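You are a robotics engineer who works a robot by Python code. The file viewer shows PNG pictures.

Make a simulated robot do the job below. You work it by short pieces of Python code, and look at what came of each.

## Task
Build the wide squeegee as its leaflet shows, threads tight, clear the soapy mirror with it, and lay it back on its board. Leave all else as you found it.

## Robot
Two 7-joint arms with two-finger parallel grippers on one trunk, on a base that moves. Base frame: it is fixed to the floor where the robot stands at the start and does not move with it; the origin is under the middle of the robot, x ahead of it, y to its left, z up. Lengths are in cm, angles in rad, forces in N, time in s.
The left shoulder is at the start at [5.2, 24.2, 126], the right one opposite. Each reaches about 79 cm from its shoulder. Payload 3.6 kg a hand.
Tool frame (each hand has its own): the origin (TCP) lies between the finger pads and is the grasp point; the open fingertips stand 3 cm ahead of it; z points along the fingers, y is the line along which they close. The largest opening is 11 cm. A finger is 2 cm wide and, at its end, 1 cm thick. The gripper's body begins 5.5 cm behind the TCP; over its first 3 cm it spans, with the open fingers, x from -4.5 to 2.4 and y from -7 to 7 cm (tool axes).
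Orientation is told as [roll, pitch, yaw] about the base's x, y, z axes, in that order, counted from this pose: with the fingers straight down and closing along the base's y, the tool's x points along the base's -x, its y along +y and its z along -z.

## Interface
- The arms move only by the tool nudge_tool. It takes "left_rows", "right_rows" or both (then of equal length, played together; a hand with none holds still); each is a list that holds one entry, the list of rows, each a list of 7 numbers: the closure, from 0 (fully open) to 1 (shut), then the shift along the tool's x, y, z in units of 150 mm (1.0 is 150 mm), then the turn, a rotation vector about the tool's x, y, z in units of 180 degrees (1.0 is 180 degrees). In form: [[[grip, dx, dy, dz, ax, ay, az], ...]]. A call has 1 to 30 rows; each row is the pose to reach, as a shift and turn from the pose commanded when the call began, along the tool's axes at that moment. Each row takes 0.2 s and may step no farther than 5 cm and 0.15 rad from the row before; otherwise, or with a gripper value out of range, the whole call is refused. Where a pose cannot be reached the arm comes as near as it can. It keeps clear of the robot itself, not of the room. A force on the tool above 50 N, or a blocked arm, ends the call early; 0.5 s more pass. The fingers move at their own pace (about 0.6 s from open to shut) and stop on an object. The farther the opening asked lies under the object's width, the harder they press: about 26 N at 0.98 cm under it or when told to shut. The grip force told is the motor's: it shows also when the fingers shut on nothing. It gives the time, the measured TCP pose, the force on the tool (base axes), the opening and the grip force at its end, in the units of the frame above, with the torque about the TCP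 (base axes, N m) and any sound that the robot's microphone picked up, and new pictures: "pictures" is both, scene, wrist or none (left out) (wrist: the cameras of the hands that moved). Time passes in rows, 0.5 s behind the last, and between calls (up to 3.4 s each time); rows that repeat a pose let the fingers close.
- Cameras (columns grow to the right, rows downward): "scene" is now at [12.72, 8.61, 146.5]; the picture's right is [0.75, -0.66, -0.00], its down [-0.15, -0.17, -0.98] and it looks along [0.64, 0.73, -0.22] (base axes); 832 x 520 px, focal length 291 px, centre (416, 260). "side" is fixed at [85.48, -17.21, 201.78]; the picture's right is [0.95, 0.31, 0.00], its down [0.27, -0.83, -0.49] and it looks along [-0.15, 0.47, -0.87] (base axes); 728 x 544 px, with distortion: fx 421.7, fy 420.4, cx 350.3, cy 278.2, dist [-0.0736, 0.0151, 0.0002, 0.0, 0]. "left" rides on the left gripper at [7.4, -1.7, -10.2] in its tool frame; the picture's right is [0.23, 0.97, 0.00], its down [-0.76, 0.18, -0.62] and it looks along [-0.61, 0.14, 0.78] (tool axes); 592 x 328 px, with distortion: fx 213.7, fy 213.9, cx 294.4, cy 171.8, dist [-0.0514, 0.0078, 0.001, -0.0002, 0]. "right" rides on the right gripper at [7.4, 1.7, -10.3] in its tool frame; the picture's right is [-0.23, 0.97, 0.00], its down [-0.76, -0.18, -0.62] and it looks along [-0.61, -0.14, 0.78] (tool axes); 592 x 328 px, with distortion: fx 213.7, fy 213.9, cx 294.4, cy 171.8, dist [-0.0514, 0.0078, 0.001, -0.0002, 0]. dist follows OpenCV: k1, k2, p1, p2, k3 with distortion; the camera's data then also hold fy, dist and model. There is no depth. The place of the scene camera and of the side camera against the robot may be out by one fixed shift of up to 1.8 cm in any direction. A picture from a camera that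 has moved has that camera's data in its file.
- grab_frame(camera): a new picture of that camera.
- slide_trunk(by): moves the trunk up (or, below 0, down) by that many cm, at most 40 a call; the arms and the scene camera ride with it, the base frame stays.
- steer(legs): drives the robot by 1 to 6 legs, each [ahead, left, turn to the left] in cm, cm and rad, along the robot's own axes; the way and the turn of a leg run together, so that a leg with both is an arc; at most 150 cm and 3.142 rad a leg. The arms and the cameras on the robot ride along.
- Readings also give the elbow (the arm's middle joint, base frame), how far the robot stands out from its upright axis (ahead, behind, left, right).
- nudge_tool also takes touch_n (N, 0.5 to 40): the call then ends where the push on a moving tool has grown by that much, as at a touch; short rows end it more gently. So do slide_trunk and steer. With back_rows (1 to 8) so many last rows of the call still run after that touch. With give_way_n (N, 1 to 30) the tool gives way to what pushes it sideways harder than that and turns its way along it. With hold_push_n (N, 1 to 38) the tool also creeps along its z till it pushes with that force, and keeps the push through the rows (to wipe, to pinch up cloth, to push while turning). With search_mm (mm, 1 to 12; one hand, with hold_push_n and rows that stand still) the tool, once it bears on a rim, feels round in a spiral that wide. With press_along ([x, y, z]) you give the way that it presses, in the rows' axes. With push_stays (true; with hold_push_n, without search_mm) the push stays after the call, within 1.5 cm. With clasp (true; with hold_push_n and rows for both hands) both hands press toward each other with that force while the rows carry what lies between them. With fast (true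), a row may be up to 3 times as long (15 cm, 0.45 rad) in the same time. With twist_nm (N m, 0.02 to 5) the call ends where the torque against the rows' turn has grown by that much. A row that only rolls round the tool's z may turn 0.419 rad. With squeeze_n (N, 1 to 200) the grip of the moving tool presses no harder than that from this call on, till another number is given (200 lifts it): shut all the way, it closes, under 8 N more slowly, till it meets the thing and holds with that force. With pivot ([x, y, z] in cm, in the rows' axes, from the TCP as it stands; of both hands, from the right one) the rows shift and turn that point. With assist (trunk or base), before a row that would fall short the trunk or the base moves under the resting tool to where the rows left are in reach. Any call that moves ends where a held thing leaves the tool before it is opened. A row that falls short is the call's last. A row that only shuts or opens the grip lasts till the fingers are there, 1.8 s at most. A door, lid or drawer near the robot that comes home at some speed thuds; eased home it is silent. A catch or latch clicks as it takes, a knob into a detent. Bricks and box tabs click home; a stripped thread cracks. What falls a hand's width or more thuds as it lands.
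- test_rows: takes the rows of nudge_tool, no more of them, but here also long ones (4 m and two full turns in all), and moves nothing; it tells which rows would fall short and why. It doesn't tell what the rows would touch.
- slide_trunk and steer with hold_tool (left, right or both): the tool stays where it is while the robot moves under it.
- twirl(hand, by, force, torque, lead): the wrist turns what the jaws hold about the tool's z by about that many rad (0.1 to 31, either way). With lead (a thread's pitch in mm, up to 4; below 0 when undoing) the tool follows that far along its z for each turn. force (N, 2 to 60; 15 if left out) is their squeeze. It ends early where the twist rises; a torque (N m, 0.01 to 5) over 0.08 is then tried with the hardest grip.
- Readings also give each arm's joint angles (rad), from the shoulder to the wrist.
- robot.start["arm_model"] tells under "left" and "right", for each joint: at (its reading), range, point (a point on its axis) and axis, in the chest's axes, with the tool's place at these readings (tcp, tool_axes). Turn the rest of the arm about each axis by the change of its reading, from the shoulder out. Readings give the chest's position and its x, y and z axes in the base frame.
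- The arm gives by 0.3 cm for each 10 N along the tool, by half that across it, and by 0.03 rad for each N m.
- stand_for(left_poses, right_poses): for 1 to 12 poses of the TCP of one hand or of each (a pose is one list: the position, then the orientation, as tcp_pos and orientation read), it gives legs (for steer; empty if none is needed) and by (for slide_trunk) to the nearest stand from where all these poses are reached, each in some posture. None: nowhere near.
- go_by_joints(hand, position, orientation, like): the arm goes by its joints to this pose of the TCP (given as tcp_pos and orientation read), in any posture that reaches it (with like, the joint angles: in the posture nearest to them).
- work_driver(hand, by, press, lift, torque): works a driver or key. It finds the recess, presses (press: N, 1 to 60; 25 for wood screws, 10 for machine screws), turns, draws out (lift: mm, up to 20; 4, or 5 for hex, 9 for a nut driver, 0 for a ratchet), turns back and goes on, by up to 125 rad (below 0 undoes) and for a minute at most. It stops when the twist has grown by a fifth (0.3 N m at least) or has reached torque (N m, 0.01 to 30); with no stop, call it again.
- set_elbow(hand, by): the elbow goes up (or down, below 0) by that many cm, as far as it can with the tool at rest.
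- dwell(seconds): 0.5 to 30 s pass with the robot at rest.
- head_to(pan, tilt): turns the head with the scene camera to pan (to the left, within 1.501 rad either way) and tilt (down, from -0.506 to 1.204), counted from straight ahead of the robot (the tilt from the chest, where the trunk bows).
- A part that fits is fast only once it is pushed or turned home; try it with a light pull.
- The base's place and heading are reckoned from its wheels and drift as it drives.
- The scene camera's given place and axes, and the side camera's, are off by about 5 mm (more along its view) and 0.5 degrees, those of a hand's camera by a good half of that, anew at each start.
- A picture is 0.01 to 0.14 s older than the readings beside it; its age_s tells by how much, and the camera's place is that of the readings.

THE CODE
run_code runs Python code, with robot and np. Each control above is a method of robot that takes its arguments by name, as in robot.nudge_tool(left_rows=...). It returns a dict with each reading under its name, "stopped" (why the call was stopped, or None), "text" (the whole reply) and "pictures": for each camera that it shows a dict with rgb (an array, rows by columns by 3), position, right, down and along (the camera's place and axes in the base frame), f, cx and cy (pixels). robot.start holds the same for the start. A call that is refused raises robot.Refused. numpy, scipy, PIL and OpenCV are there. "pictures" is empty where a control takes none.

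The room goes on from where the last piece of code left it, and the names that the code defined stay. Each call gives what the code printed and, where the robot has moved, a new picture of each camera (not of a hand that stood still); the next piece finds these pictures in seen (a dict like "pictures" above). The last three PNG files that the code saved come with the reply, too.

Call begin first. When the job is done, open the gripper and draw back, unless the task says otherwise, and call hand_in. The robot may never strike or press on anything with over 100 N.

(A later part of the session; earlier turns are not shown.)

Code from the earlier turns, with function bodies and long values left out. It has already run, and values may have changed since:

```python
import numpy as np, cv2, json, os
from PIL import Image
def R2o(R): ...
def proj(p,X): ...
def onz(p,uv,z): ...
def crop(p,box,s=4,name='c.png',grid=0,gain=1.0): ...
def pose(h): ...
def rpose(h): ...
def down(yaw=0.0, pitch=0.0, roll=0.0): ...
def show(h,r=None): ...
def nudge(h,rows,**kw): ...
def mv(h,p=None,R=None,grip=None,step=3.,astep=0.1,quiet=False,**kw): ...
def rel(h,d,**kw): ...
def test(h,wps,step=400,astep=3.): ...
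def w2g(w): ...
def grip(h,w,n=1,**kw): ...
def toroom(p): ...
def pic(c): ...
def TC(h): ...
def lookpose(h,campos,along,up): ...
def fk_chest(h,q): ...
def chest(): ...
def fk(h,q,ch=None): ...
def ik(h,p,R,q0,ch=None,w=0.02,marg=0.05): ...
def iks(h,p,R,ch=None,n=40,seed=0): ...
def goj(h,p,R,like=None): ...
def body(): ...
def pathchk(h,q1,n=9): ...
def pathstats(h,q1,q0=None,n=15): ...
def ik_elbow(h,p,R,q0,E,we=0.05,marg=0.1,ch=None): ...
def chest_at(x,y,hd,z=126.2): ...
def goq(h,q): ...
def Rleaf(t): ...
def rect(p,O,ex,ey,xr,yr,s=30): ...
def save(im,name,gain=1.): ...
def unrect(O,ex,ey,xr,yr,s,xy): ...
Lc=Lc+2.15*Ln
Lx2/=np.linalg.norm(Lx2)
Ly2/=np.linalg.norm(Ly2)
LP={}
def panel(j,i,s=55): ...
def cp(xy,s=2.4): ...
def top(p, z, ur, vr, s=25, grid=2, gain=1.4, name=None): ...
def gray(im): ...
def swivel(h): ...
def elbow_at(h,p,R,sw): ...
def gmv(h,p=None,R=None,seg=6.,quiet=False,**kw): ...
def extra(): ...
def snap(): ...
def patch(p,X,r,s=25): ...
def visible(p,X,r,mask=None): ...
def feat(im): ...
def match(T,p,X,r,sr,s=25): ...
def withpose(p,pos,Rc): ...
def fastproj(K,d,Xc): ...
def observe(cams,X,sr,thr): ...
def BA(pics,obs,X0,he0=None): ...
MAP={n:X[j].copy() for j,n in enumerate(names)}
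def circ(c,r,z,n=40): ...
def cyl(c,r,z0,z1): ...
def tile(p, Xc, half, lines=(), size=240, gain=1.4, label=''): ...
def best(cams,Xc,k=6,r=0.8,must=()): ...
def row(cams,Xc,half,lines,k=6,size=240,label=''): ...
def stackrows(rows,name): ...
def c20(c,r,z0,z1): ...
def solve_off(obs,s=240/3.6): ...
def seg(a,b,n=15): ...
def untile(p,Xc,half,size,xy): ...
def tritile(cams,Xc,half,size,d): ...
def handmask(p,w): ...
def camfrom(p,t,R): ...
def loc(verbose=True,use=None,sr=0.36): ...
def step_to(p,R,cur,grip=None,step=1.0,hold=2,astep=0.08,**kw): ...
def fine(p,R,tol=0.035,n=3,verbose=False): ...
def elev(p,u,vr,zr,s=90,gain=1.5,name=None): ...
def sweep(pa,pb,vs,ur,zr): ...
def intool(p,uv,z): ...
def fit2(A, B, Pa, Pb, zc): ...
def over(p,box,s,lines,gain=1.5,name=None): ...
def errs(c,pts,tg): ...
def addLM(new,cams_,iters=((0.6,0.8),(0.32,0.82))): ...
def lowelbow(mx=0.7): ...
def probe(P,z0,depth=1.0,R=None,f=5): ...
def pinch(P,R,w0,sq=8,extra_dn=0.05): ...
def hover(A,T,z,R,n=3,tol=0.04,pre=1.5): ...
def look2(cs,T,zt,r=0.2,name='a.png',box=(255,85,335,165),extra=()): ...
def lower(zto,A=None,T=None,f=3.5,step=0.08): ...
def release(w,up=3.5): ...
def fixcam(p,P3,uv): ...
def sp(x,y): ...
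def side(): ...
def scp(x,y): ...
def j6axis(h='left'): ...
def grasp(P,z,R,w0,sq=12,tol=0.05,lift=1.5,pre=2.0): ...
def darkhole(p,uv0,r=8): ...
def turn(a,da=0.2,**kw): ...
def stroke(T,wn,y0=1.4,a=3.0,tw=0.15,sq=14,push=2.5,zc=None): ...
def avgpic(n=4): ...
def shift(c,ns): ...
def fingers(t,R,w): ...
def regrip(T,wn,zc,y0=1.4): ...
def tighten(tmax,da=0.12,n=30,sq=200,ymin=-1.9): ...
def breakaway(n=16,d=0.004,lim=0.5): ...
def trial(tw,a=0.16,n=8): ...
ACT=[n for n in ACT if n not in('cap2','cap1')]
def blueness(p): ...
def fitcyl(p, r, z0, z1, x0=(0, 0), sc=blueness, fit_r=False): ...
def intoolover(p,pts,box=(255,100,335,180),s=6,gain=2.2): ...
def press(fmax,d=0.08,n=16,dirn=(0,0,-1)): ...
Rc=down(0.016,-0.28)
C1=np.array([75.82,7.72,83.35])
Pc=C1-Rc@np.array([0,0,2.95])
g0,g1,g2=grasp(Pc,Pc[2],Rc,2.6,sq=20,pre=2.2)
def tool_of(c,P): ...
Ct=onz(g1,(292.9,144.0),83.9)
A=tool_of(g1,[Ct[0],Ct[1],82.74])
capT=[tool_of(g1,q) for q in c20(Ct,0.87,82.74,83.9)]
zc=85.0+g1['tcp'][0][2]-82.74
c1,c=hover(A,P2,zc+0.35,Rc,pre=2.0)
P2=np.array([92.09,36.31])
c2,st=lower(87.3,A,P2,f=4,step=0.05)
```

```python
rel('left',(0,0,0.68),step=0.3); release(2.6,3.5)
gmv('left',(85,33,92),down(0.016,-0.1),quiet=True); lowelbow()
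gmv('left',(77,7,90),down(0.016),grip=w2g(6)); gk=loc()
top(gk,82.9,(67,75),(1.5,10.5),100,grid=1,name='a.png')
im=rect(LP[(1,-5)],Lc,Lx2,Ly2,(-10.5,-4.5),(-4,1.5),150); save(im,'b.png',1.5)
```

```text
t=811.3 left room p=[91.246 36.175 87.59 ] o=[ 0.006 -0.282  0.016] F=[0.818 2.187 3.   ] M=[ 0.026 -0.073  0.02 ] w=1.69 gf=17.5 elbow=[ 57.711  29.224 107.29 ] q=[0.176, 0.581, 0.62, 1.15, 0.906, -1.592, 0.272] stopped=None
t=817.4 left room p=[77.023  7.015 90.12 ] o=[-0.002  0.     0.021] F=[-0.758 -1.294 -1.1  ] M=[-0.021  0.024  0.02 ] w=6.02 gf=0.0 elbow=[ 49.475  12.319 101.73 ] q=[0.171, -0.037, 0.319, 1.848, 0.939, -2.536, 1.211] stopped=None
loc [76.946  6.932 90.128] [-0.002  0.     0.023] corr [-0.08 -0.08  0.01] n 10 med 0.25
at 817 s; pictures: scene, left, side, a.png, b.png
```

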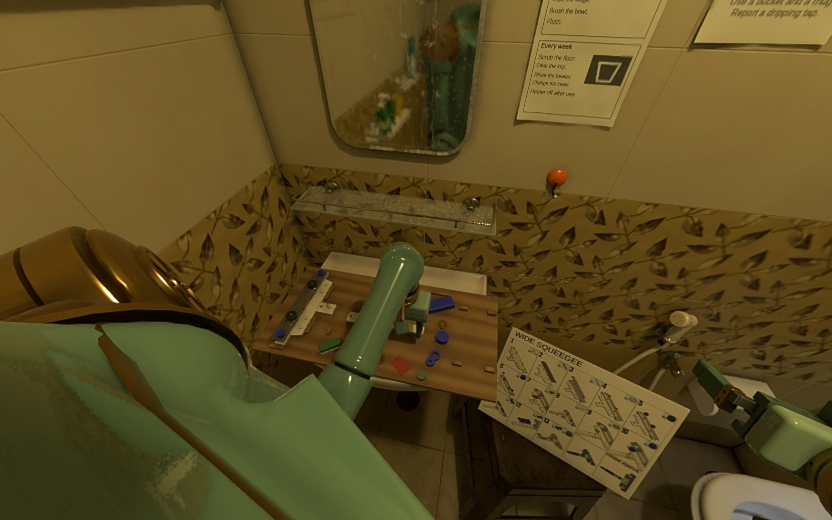

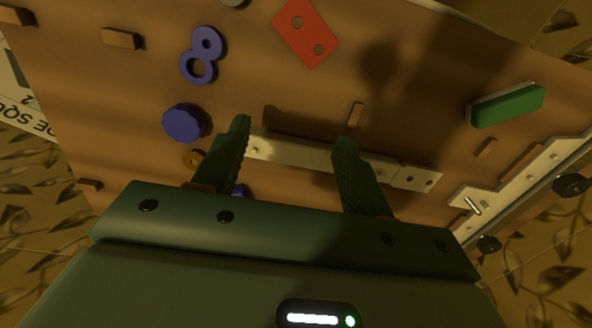

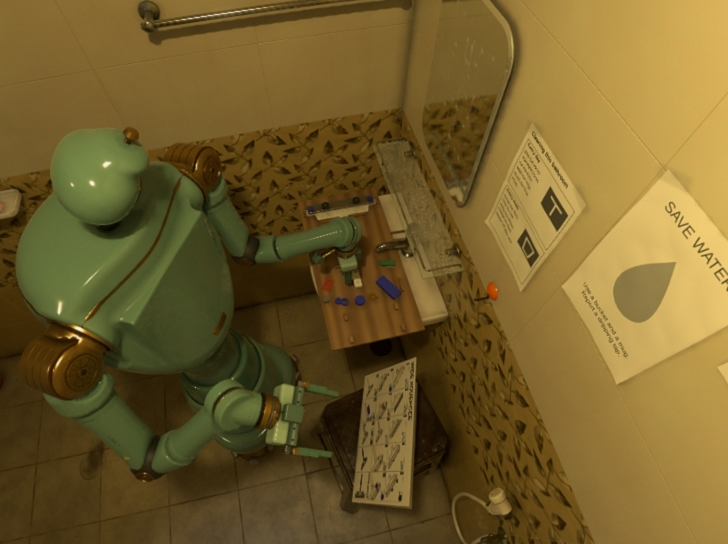

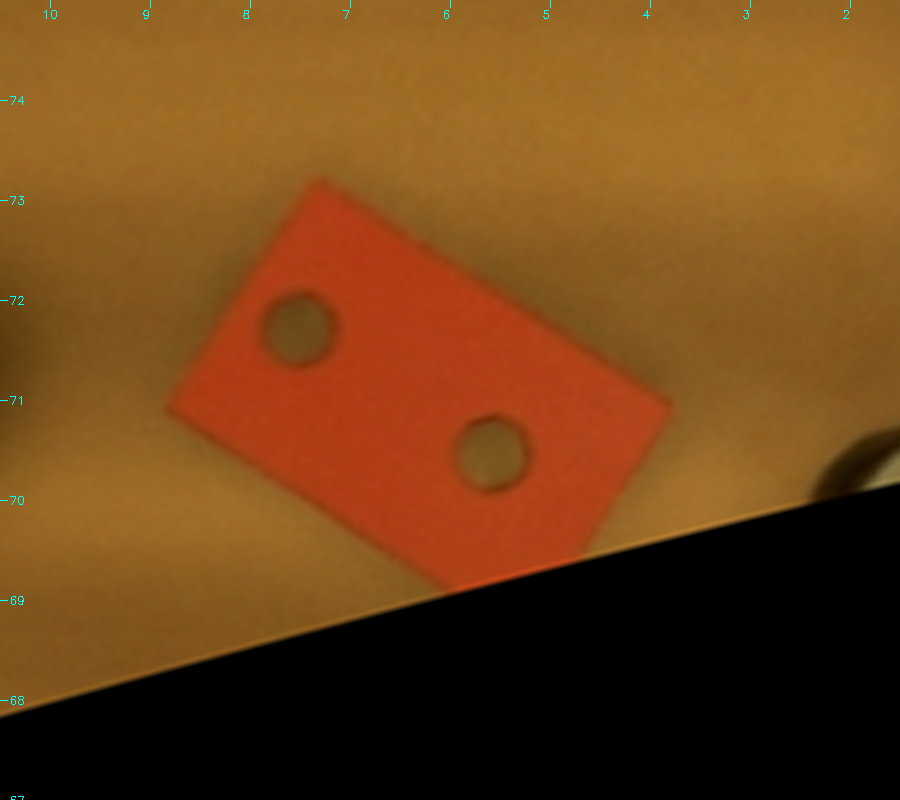

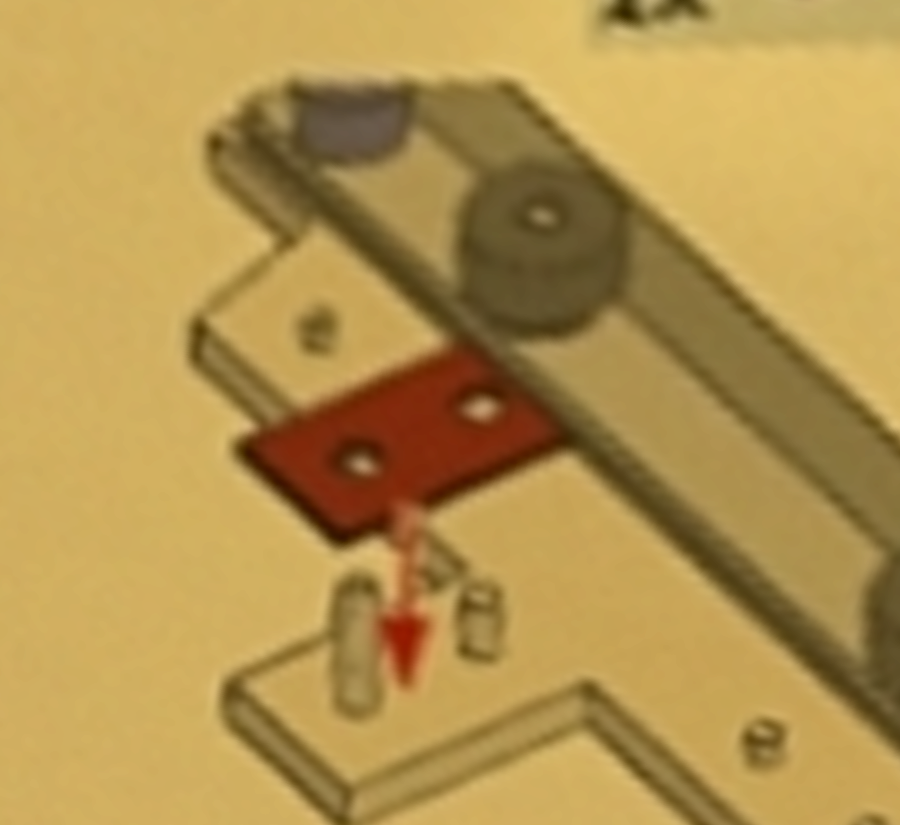

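```python
ACT=[n for n in ACT if n not in('g1','g2','gc1','gc2','gc3','gc4')]
Rg=down(0.996)
gmv('left',(70.93,6.31,88),Rg,grip=w2g(3.6),quiet=True)
g1,g2=pinch((70.93,6.31),Rg,3.6,sq=8)
Image.fromarray(np.hstack([crop(g,(255,95,335,175),8,None,grid=10,gain=2) for g in (g1,g2)])).save('a.png')
```

```text
fine [70.925  6.249 86.294] [-0.002  0.001  0.995] err [ 0.005  0.061 -0.024] [0.002 0.001 0.001]
loc [70.921  6.222 85.909] [-0.    -0.     0.995] corr [ 0.02 -0.04  0.06] n 2 med 0.47
touched True
t=826.1 left room p=[70.953  6.248 85.83 ] o=[0.    0.    0.993] F=[-0.33   0.425  3.8  ] M=[ 0.047 -0.039  0.   ] w=2.75 gf=7.0 elbow=[ 43.998  15.157 100.58 ] q=[-0.04, -0.035, 0.202, 1.915, 0.819, -2.29, 2.14] stopped=None
loc [71.009  6.273 85.901] [-0.    -0.     0.994] corr [0.06 0.02 0.07] n 2 med 0.4
t=827.9 left room p=[70.906  6.287 87.02 ] o=[0.    0.002 0.994] F=[1.169 1.401 0.2  ] M=[ 0.004 -0.014  0.01 ] w=2.75 gf=6.8 elbow=[ 43.654  14.292 100.63 ] q=[-0.03, -0.066, 0.227, 1.953, 0.838, -2.361, 2.154] stopped=None
loc [70.94   6.264 87.081] [-0.     0.002  0.994] corr [ 0.03 -0.02  0.06] n 2 med 0.32
at 828 s; pictures: scene, left, side, a.png
```

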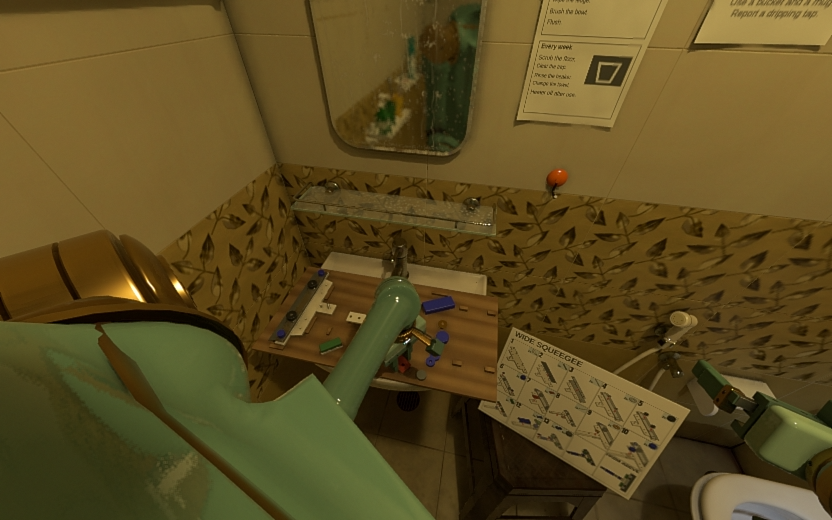

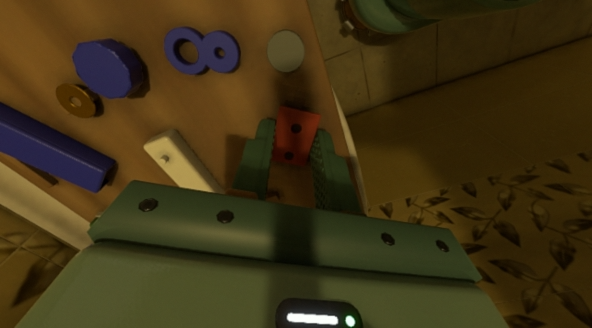

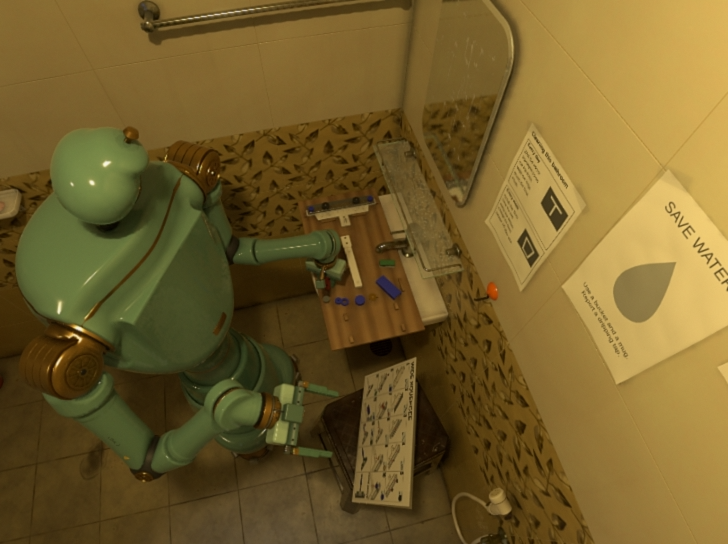

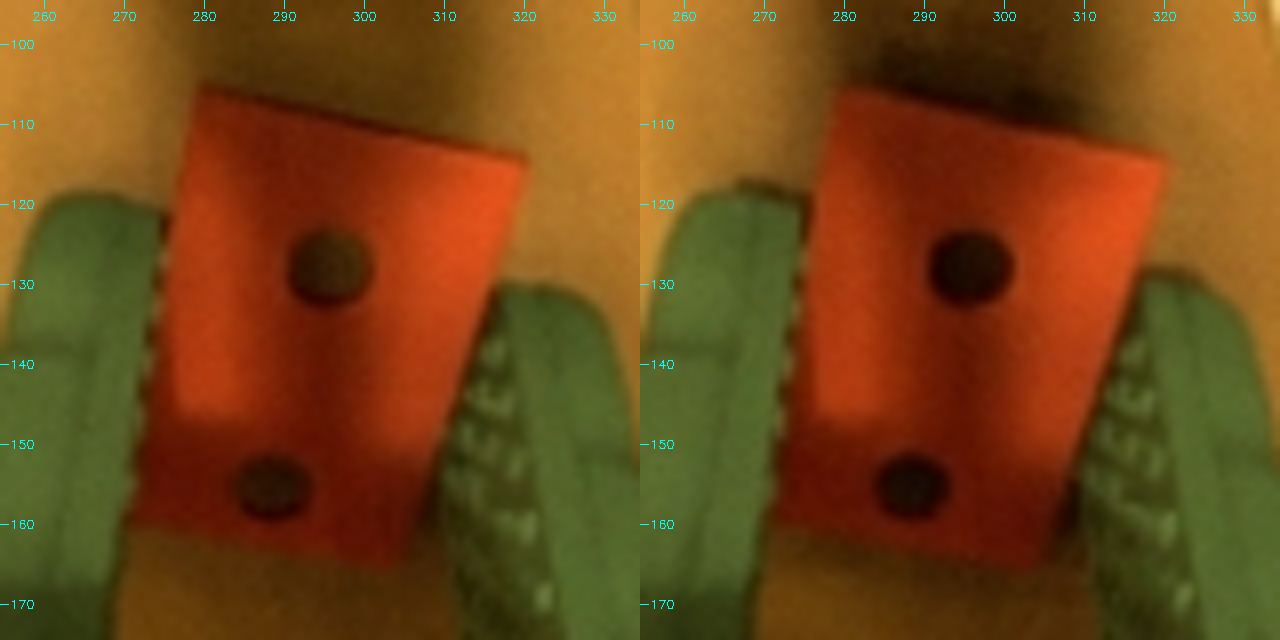

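```python
A=intool(g2,darkhole(g2,(295.6,128)),3.0); B=intool(g2,darkhole(g2,(288.3,155.3)),3.0); print(A,B,np.linalg.norm(A-B))
T3=np.array([81.54,28.87]); P3=np.array([81.50,31.2])
P,R=fit2(A,B,T3,P3,89.2); print(P,R2o(R))
gmv('left',(72,9,91),quiet=True,step=2); gmv('left',(79,27,91.3),down(1.2),quiet=True,step=2); lowelbow(); gmv('left',(P[0],P[1],91.2),R,step=2)
c1,c=hover(A,T3,89.25,R,pre=1.8); print(errs(c,[A,B],[T3,P3]))
look2([c1,c],T3,85.75,extra=[circ(P3,0.24,84.45,13)])
```

```text
[0.764 0.025 3.   ] [-1.546  0.033  3.   ] 2.3096750094172824
[81.554 29.644 89.2  ] [0.    0.    1.585]
t=832.7 left room p=[81.626 29.885 91.36 ] o=[-0.004  0.001  1.59 ] F=[-0.396  0.116  0.1  ] M=[-0.012 -0.04   0.01 ] w=2.75 gf=7.2 elbow=[ 54.648  21.562 103.08 ] q=[0.195, 0.279, 0.806, 1.623, 1.063, -2.478, 2.271] stopped=None
hover [81.501 29.642 89.213] [-0.002 -0.     1.592] err [ 0.04  -0.009]
[array([ 0.04, -0.01]), array([0.06, 0.01])]
at 836 s; pictures: scene, left, side, a.png
```

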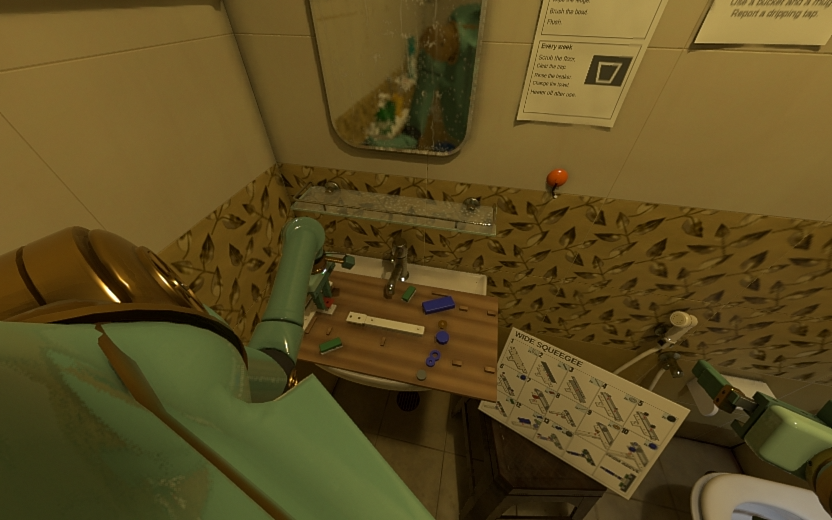

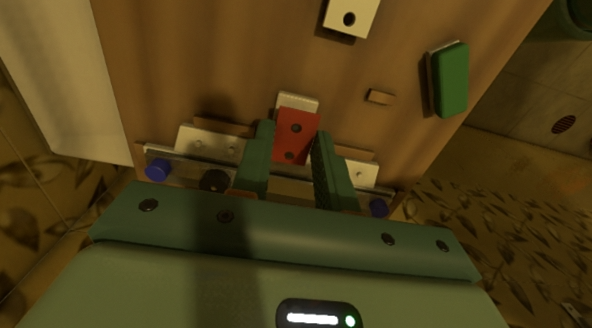

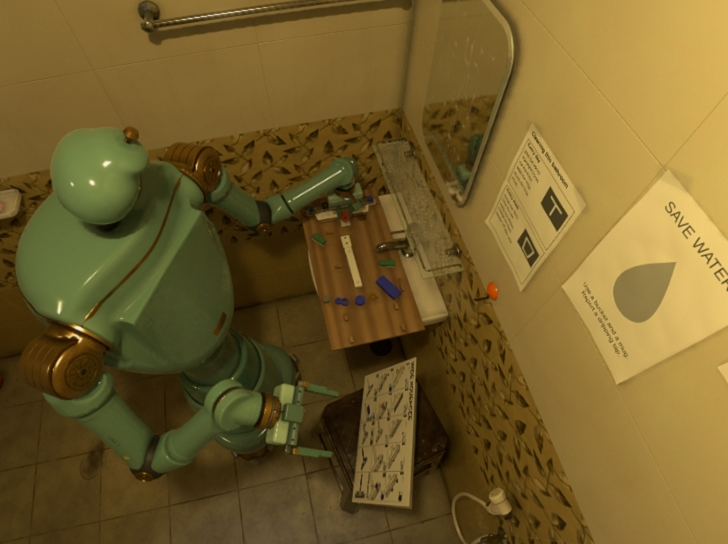

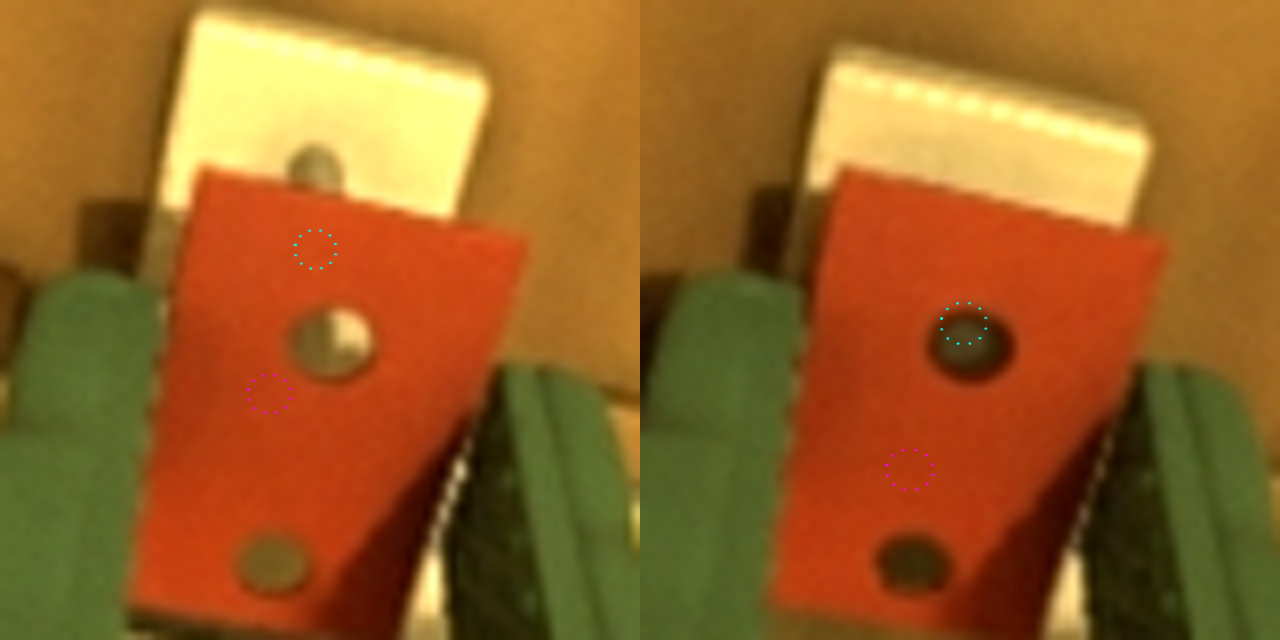

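```python
c2,st=lower(88.2,A,T3+[0,0.04],f=3)
if not st:
    c3,st=lower(86.85,A,T3,f=3)
    if c3['tcp'][0][2]<87.1:
        release(3.6); c4=loc(); look2([c3,c4],T3,85.75,extra=[circ(P3,0.24,84.45,13)])
    else: look2([c2,c3],T3,85.75,extra=[circ(P3,0.24,84.45,13)])
else: look2([c,c2],T3,85.75,extra=[circ(P3,0.24,84.45,13)])
```

```text
lower [81.59  29.656 89.008] F [-0.402  0.699  0.7  ] stopped [-0.047  0.018] ose now lies on the row's line, as far along as the tool got
at 838 s; pictures: scene, side, a.png
```

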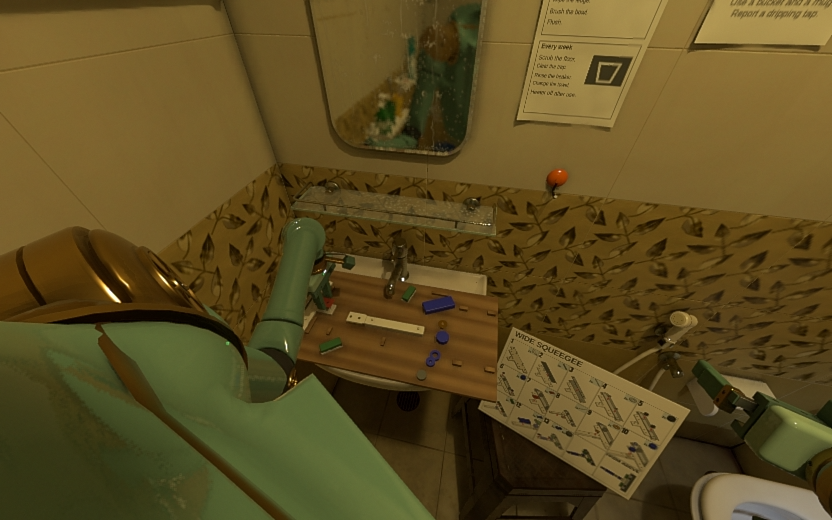

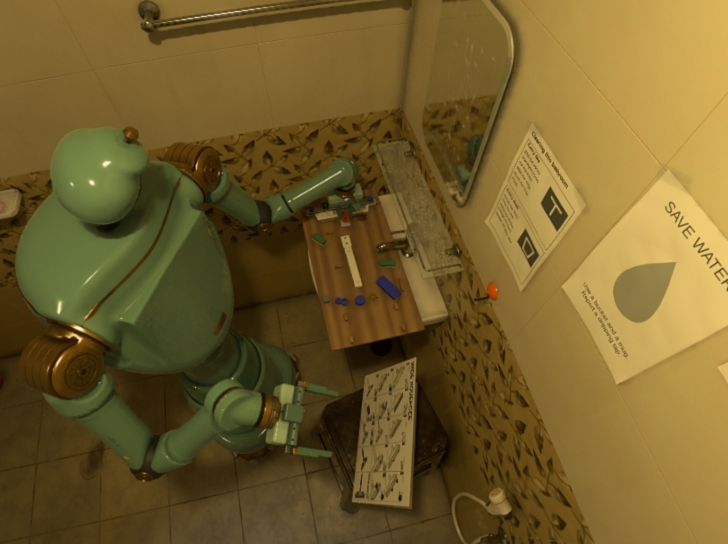

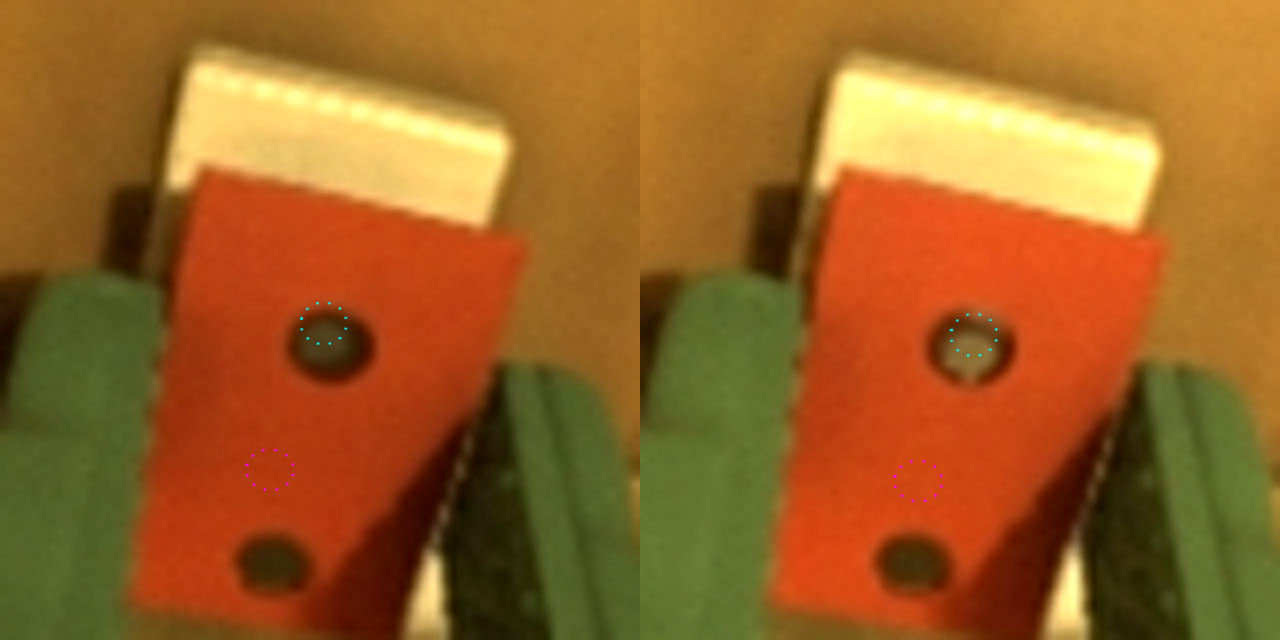

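```python
rel('left',(0.0,0.1,0.05),quiet=True); c=loc()
T3=np.array([81.56,28.97]); P3=np.array([81.52,31.29])
c2,st=lower(88.2,A,T3,f=3)
if not st:
    c3,st=lower(86.85,A,T3,f=3)
    if c3['tcp'][0][2]<87.1:
        release(3.6); c4=loc(); look2([c3,c4],T3,85.75,extra=[circ(P3,0.24,84.45,13)])
    else: look2([c2,c3],T3,85.75,extra=[circ(P3,0.24,84.45,13)])
else: look2([c,c2],T3,85.75,extra=[circ(P3,0.24,84.45,13)])
```

```text
loc [81.622 29.628 89.053] [-0.002 -0.     1.59 ] corr [0.05 0.07 0.06] n 5 med 0.77
lower [81.515 29.836 88.272] F [ 0.214 -0.821 -0.2  ]  [ 0.047 -0.096] 
lower [81.635 29.764 86.863] F [0.476 0.417 0.3  ]  [-0.071 -0.03 ] 
loc [81.576 29.752 90.306] [-0.002  0.002  1.59 ] corr [-0.01  0.01  0.04] n 3 med 0.92
at 847 s; pictures: scene, left, side, a.png
```

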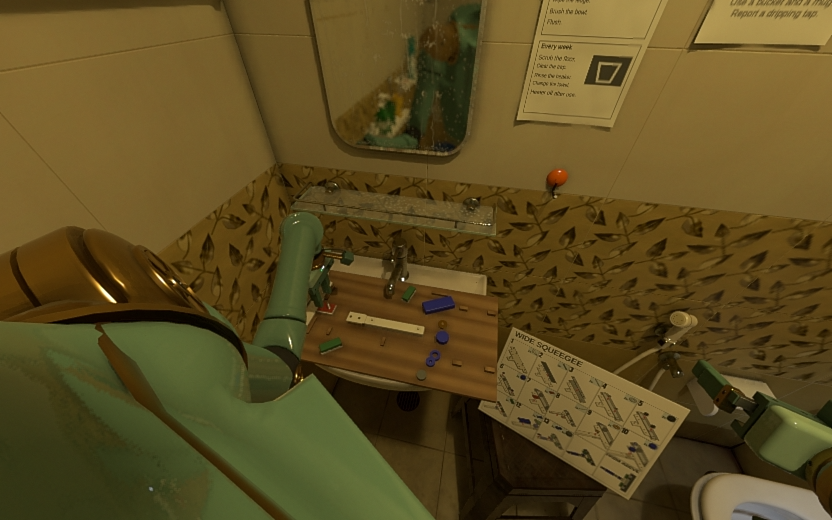

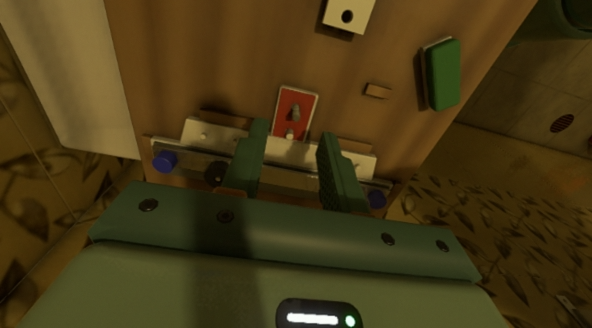

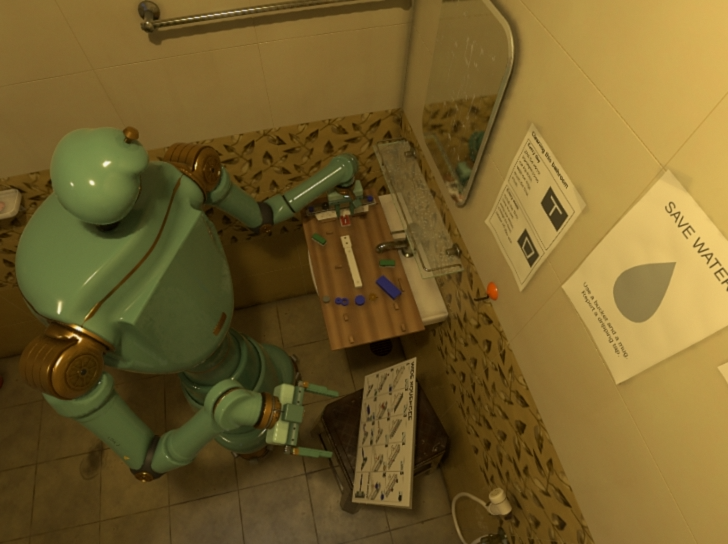

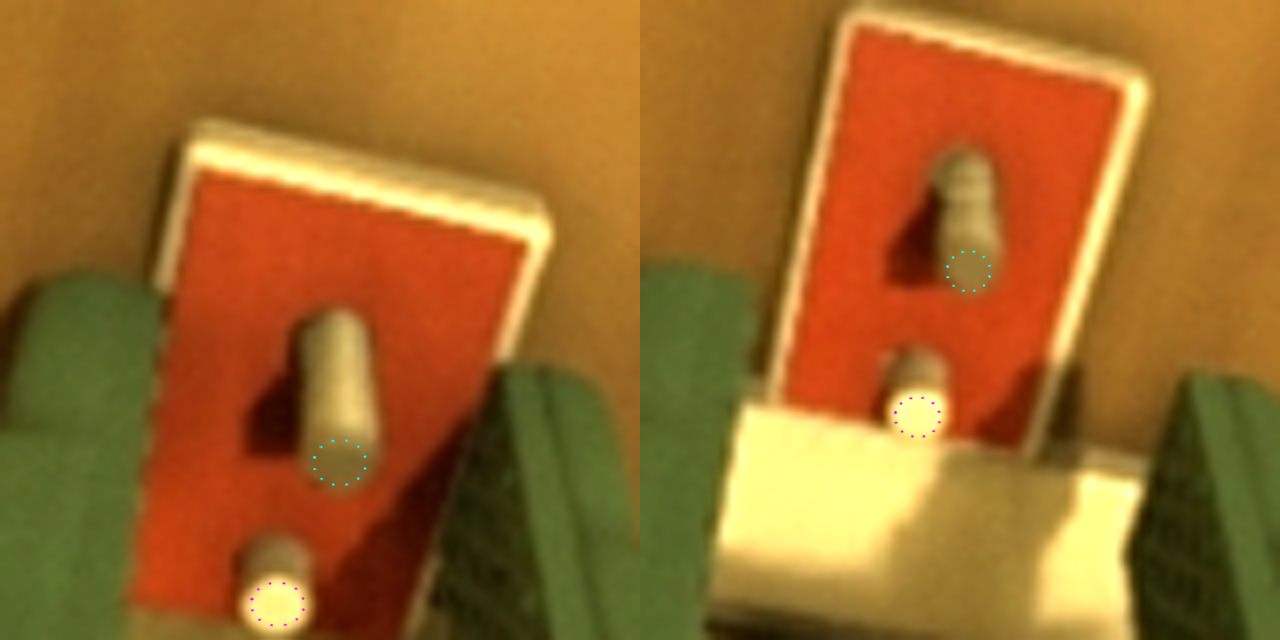

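```python
gmv('left',(80.7,17,91),down(0.2),grip=w2g(4.0),quiet=True); gmv('left',(80.7,15,90),down(-np.pi/2+0.016),quiet=True); c=loc()
H1=onz(c,darkhole(c,proj(c,(80.65,19.55,84.32)),r=8),84.32); H2=onz(c,darkhole(c,proj(c,(80.6,21.85,84.32)),r=8),84.32); print(H1,H2)
top(c,84.32,(77,85),(8,24),70,grid=1,name='b.png');
```

```text
loc (reading only) [80.862 15.011 90.08 ] [-0.004  0.003 -1.556]
[80.532 19.557 84.32 ] [80.544 21.885 84.32 ]
at 854 s; pictures: scene, left, side, b.png
```

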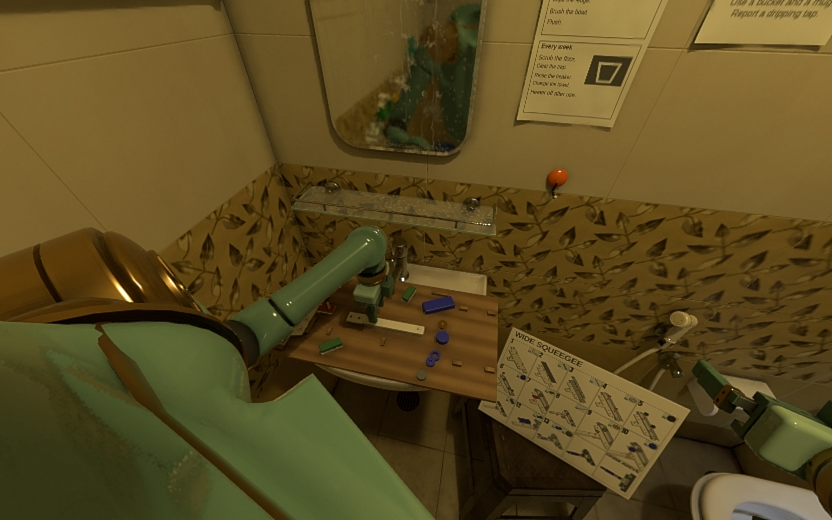

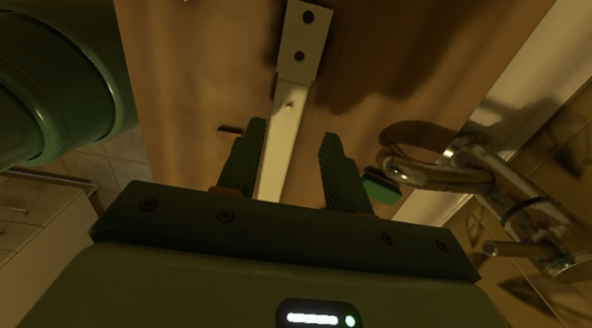

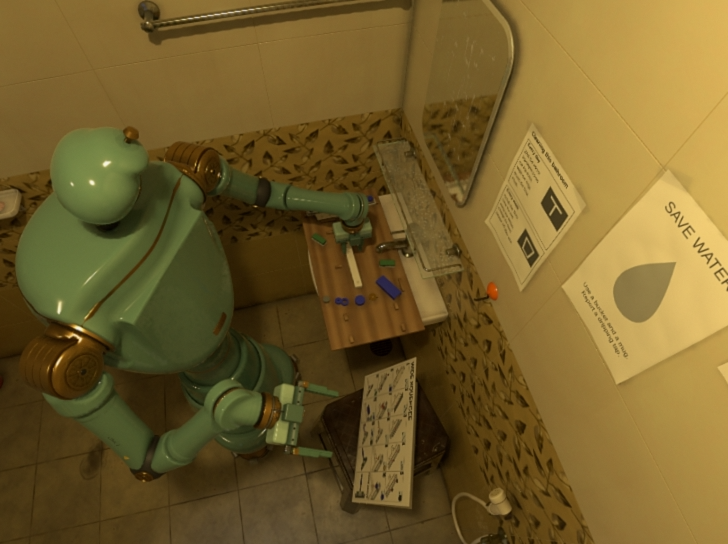

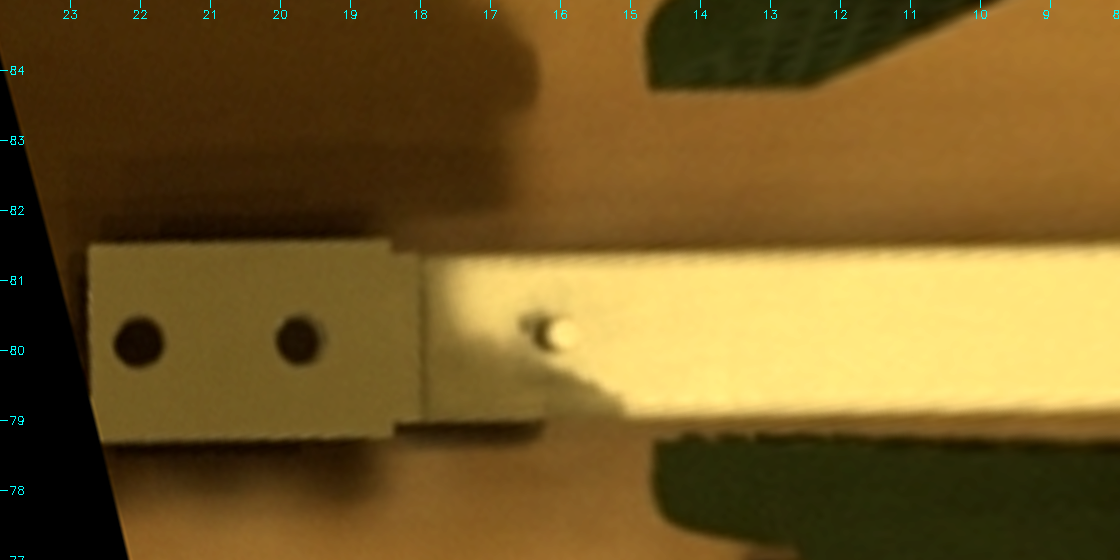

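```python
Rh=down(-np.pi/2+0.018)
g0,g1,g2=grasp((80.22,15.2),86.2,Rh,3.8,sq=22,pre=2.2,lift=1.0)
ACT=[n for n in ACT if n not in('h1','h2','hd1','hd2','hd3','hd4')]
Image.fromarray(np.hstack([crop(g,(260,0,380,140),5,None,grid=10,gain=2) for g in (g1,g2)])).save('a.png')
```

```text
fine [80.244 15.212 88.348] [ 0.001 -0.004 -1.551] err [-0.024 -0.012  0.052] [ 0.004  0.001 -0.002]
fine [80.278 15.217 86.14 ] [-0.001 -0.004 -1.553] err [-0.058 -0.017  0.06 ] [ 0.004 -0.001  0.   ]
t=860.5 left room p=[80.25 15.37 86.12] o=[ 0.002 -0.002 -1.558] F=[ 1.109  0.509 -0.2  ] M=[0.019 0.012 0.02 ] w=2.32 gf=20.4 elbow=[ 54.212  28.018 105.17 ] q=[0.04, 0.527, 0.065, 1.651, 1.208, -2.032, -0.375] stopped=None
loc [80.158 15.315 86.114] [ 0.002 -0.002 -1.558] corr [-0.09 -0.05 -0.01] n 2 med 3.46
t=861.6 left room p=[80.273 15.252 87.08 ] o=[ 0.002 -0.002 -1.558] F=[ 0.411  0.107 -0.3  ] M=[ 0.026 -0.015 -0.06 ] w=2.32 gf=20.0 elbow=[ 54.278  28.35  105.47 ] q=[0.04, 0.536, 0.07, 1.676, 1.237, -2.068, -0.346] stopped=None
loc (reading only) [80.273 15.252 87.08 ] [ 0.002 -0.002 -1.558]
at 862 s; pictures: scene, left, side, a.png
```

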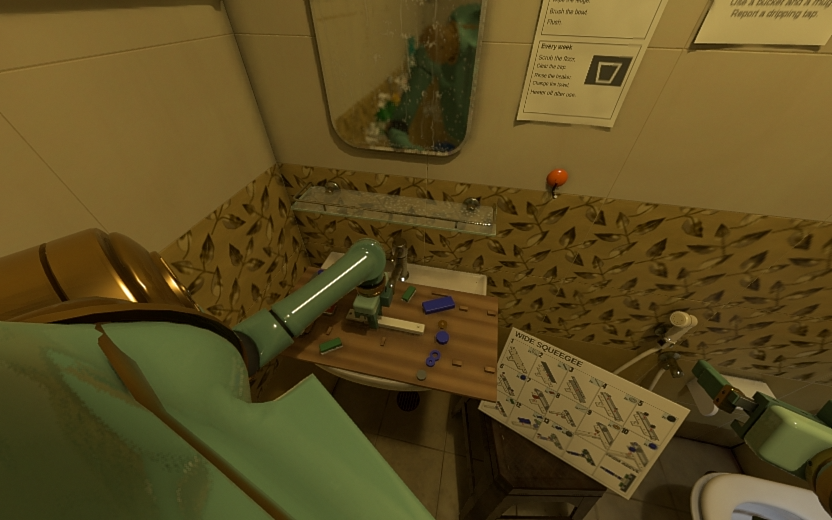

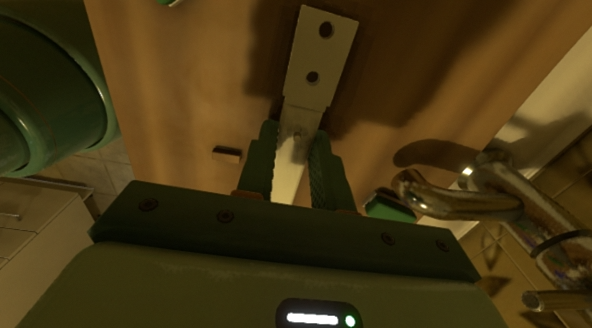

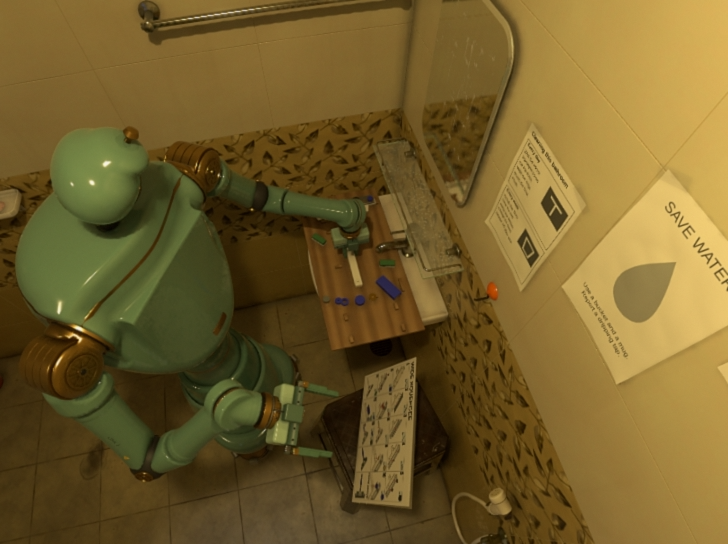

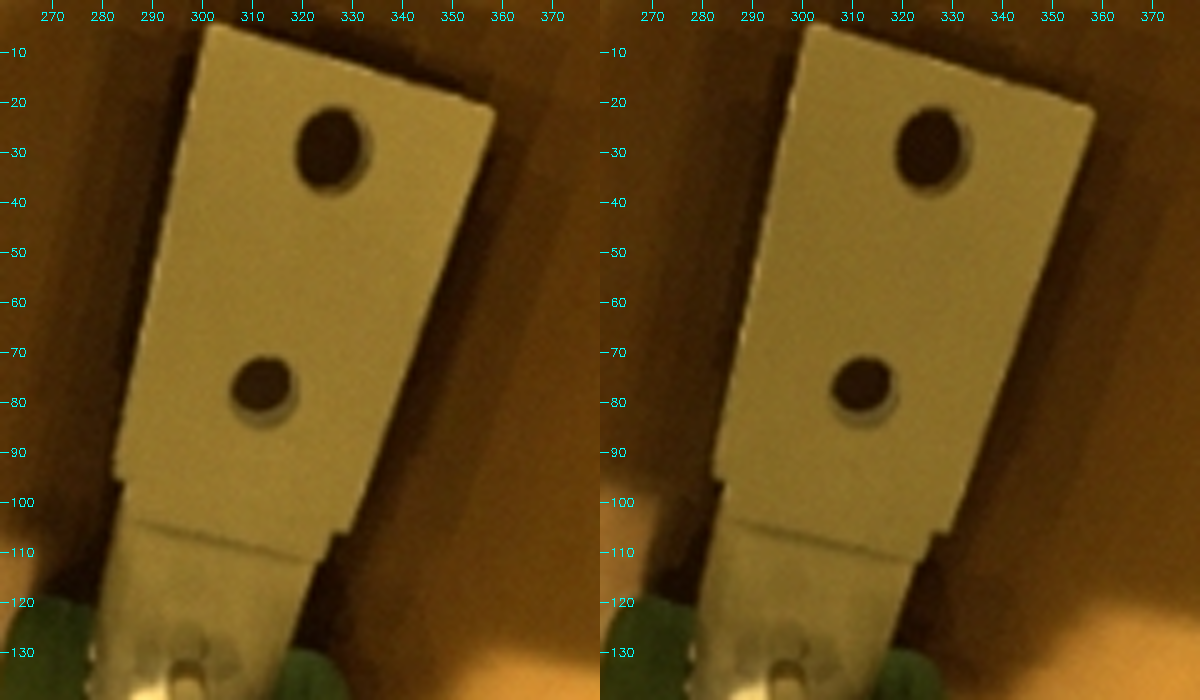

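```python
import inspect
show('left')
print(ACT); print(MAP.keys())
```

```text
t=861.6 left room p=[80.273 15.252 87.08 ] o=[ 0.002 -0.002 -1.558] F=[ 0.411  0.107 -0.3  ] M=[ 0.026 -0.015 -0.06 ] w=2.32 gf=20.0 elbow=[ 54.278  28.35  105.47 ] q=[0.04, 0.536, 0.07, 1.676, 1.237, -2.068, -0.346] stopped=None
['eye', 'hc4', 'hc5', 'hc6', 'hc10', 'hc11', 'hc12', 'st2', 'st3', 'st4', 'bk1']
dict_keys(['h1', 'h2', 'g1', 'g2', 'gc1', 'gc2', 'gc3', 'gc4', 's1', 's2', 's3', 's4', 'b1', 'b2', 'b3', 'b4', 'eye', 'nut1', 'nut2', 'w1', 'w2', 'brass', 'hc1', 'hc2', 'hc3', 'hc4', 'hc5', 'hc6', 'hc7', 'hc8', 'hc9', 'hc10', 'hc11', 'hc12', 'bc1', 'bc2', 'hd1', 'hd2', 'hd3', 'hd4', 'sc1', 'sc2', 'blc1', 'blc2', 'st2', 'st3', 'st4', 'bk1', 'cap2'])
at 862 s; pictures: none, as the robot has not moved
```

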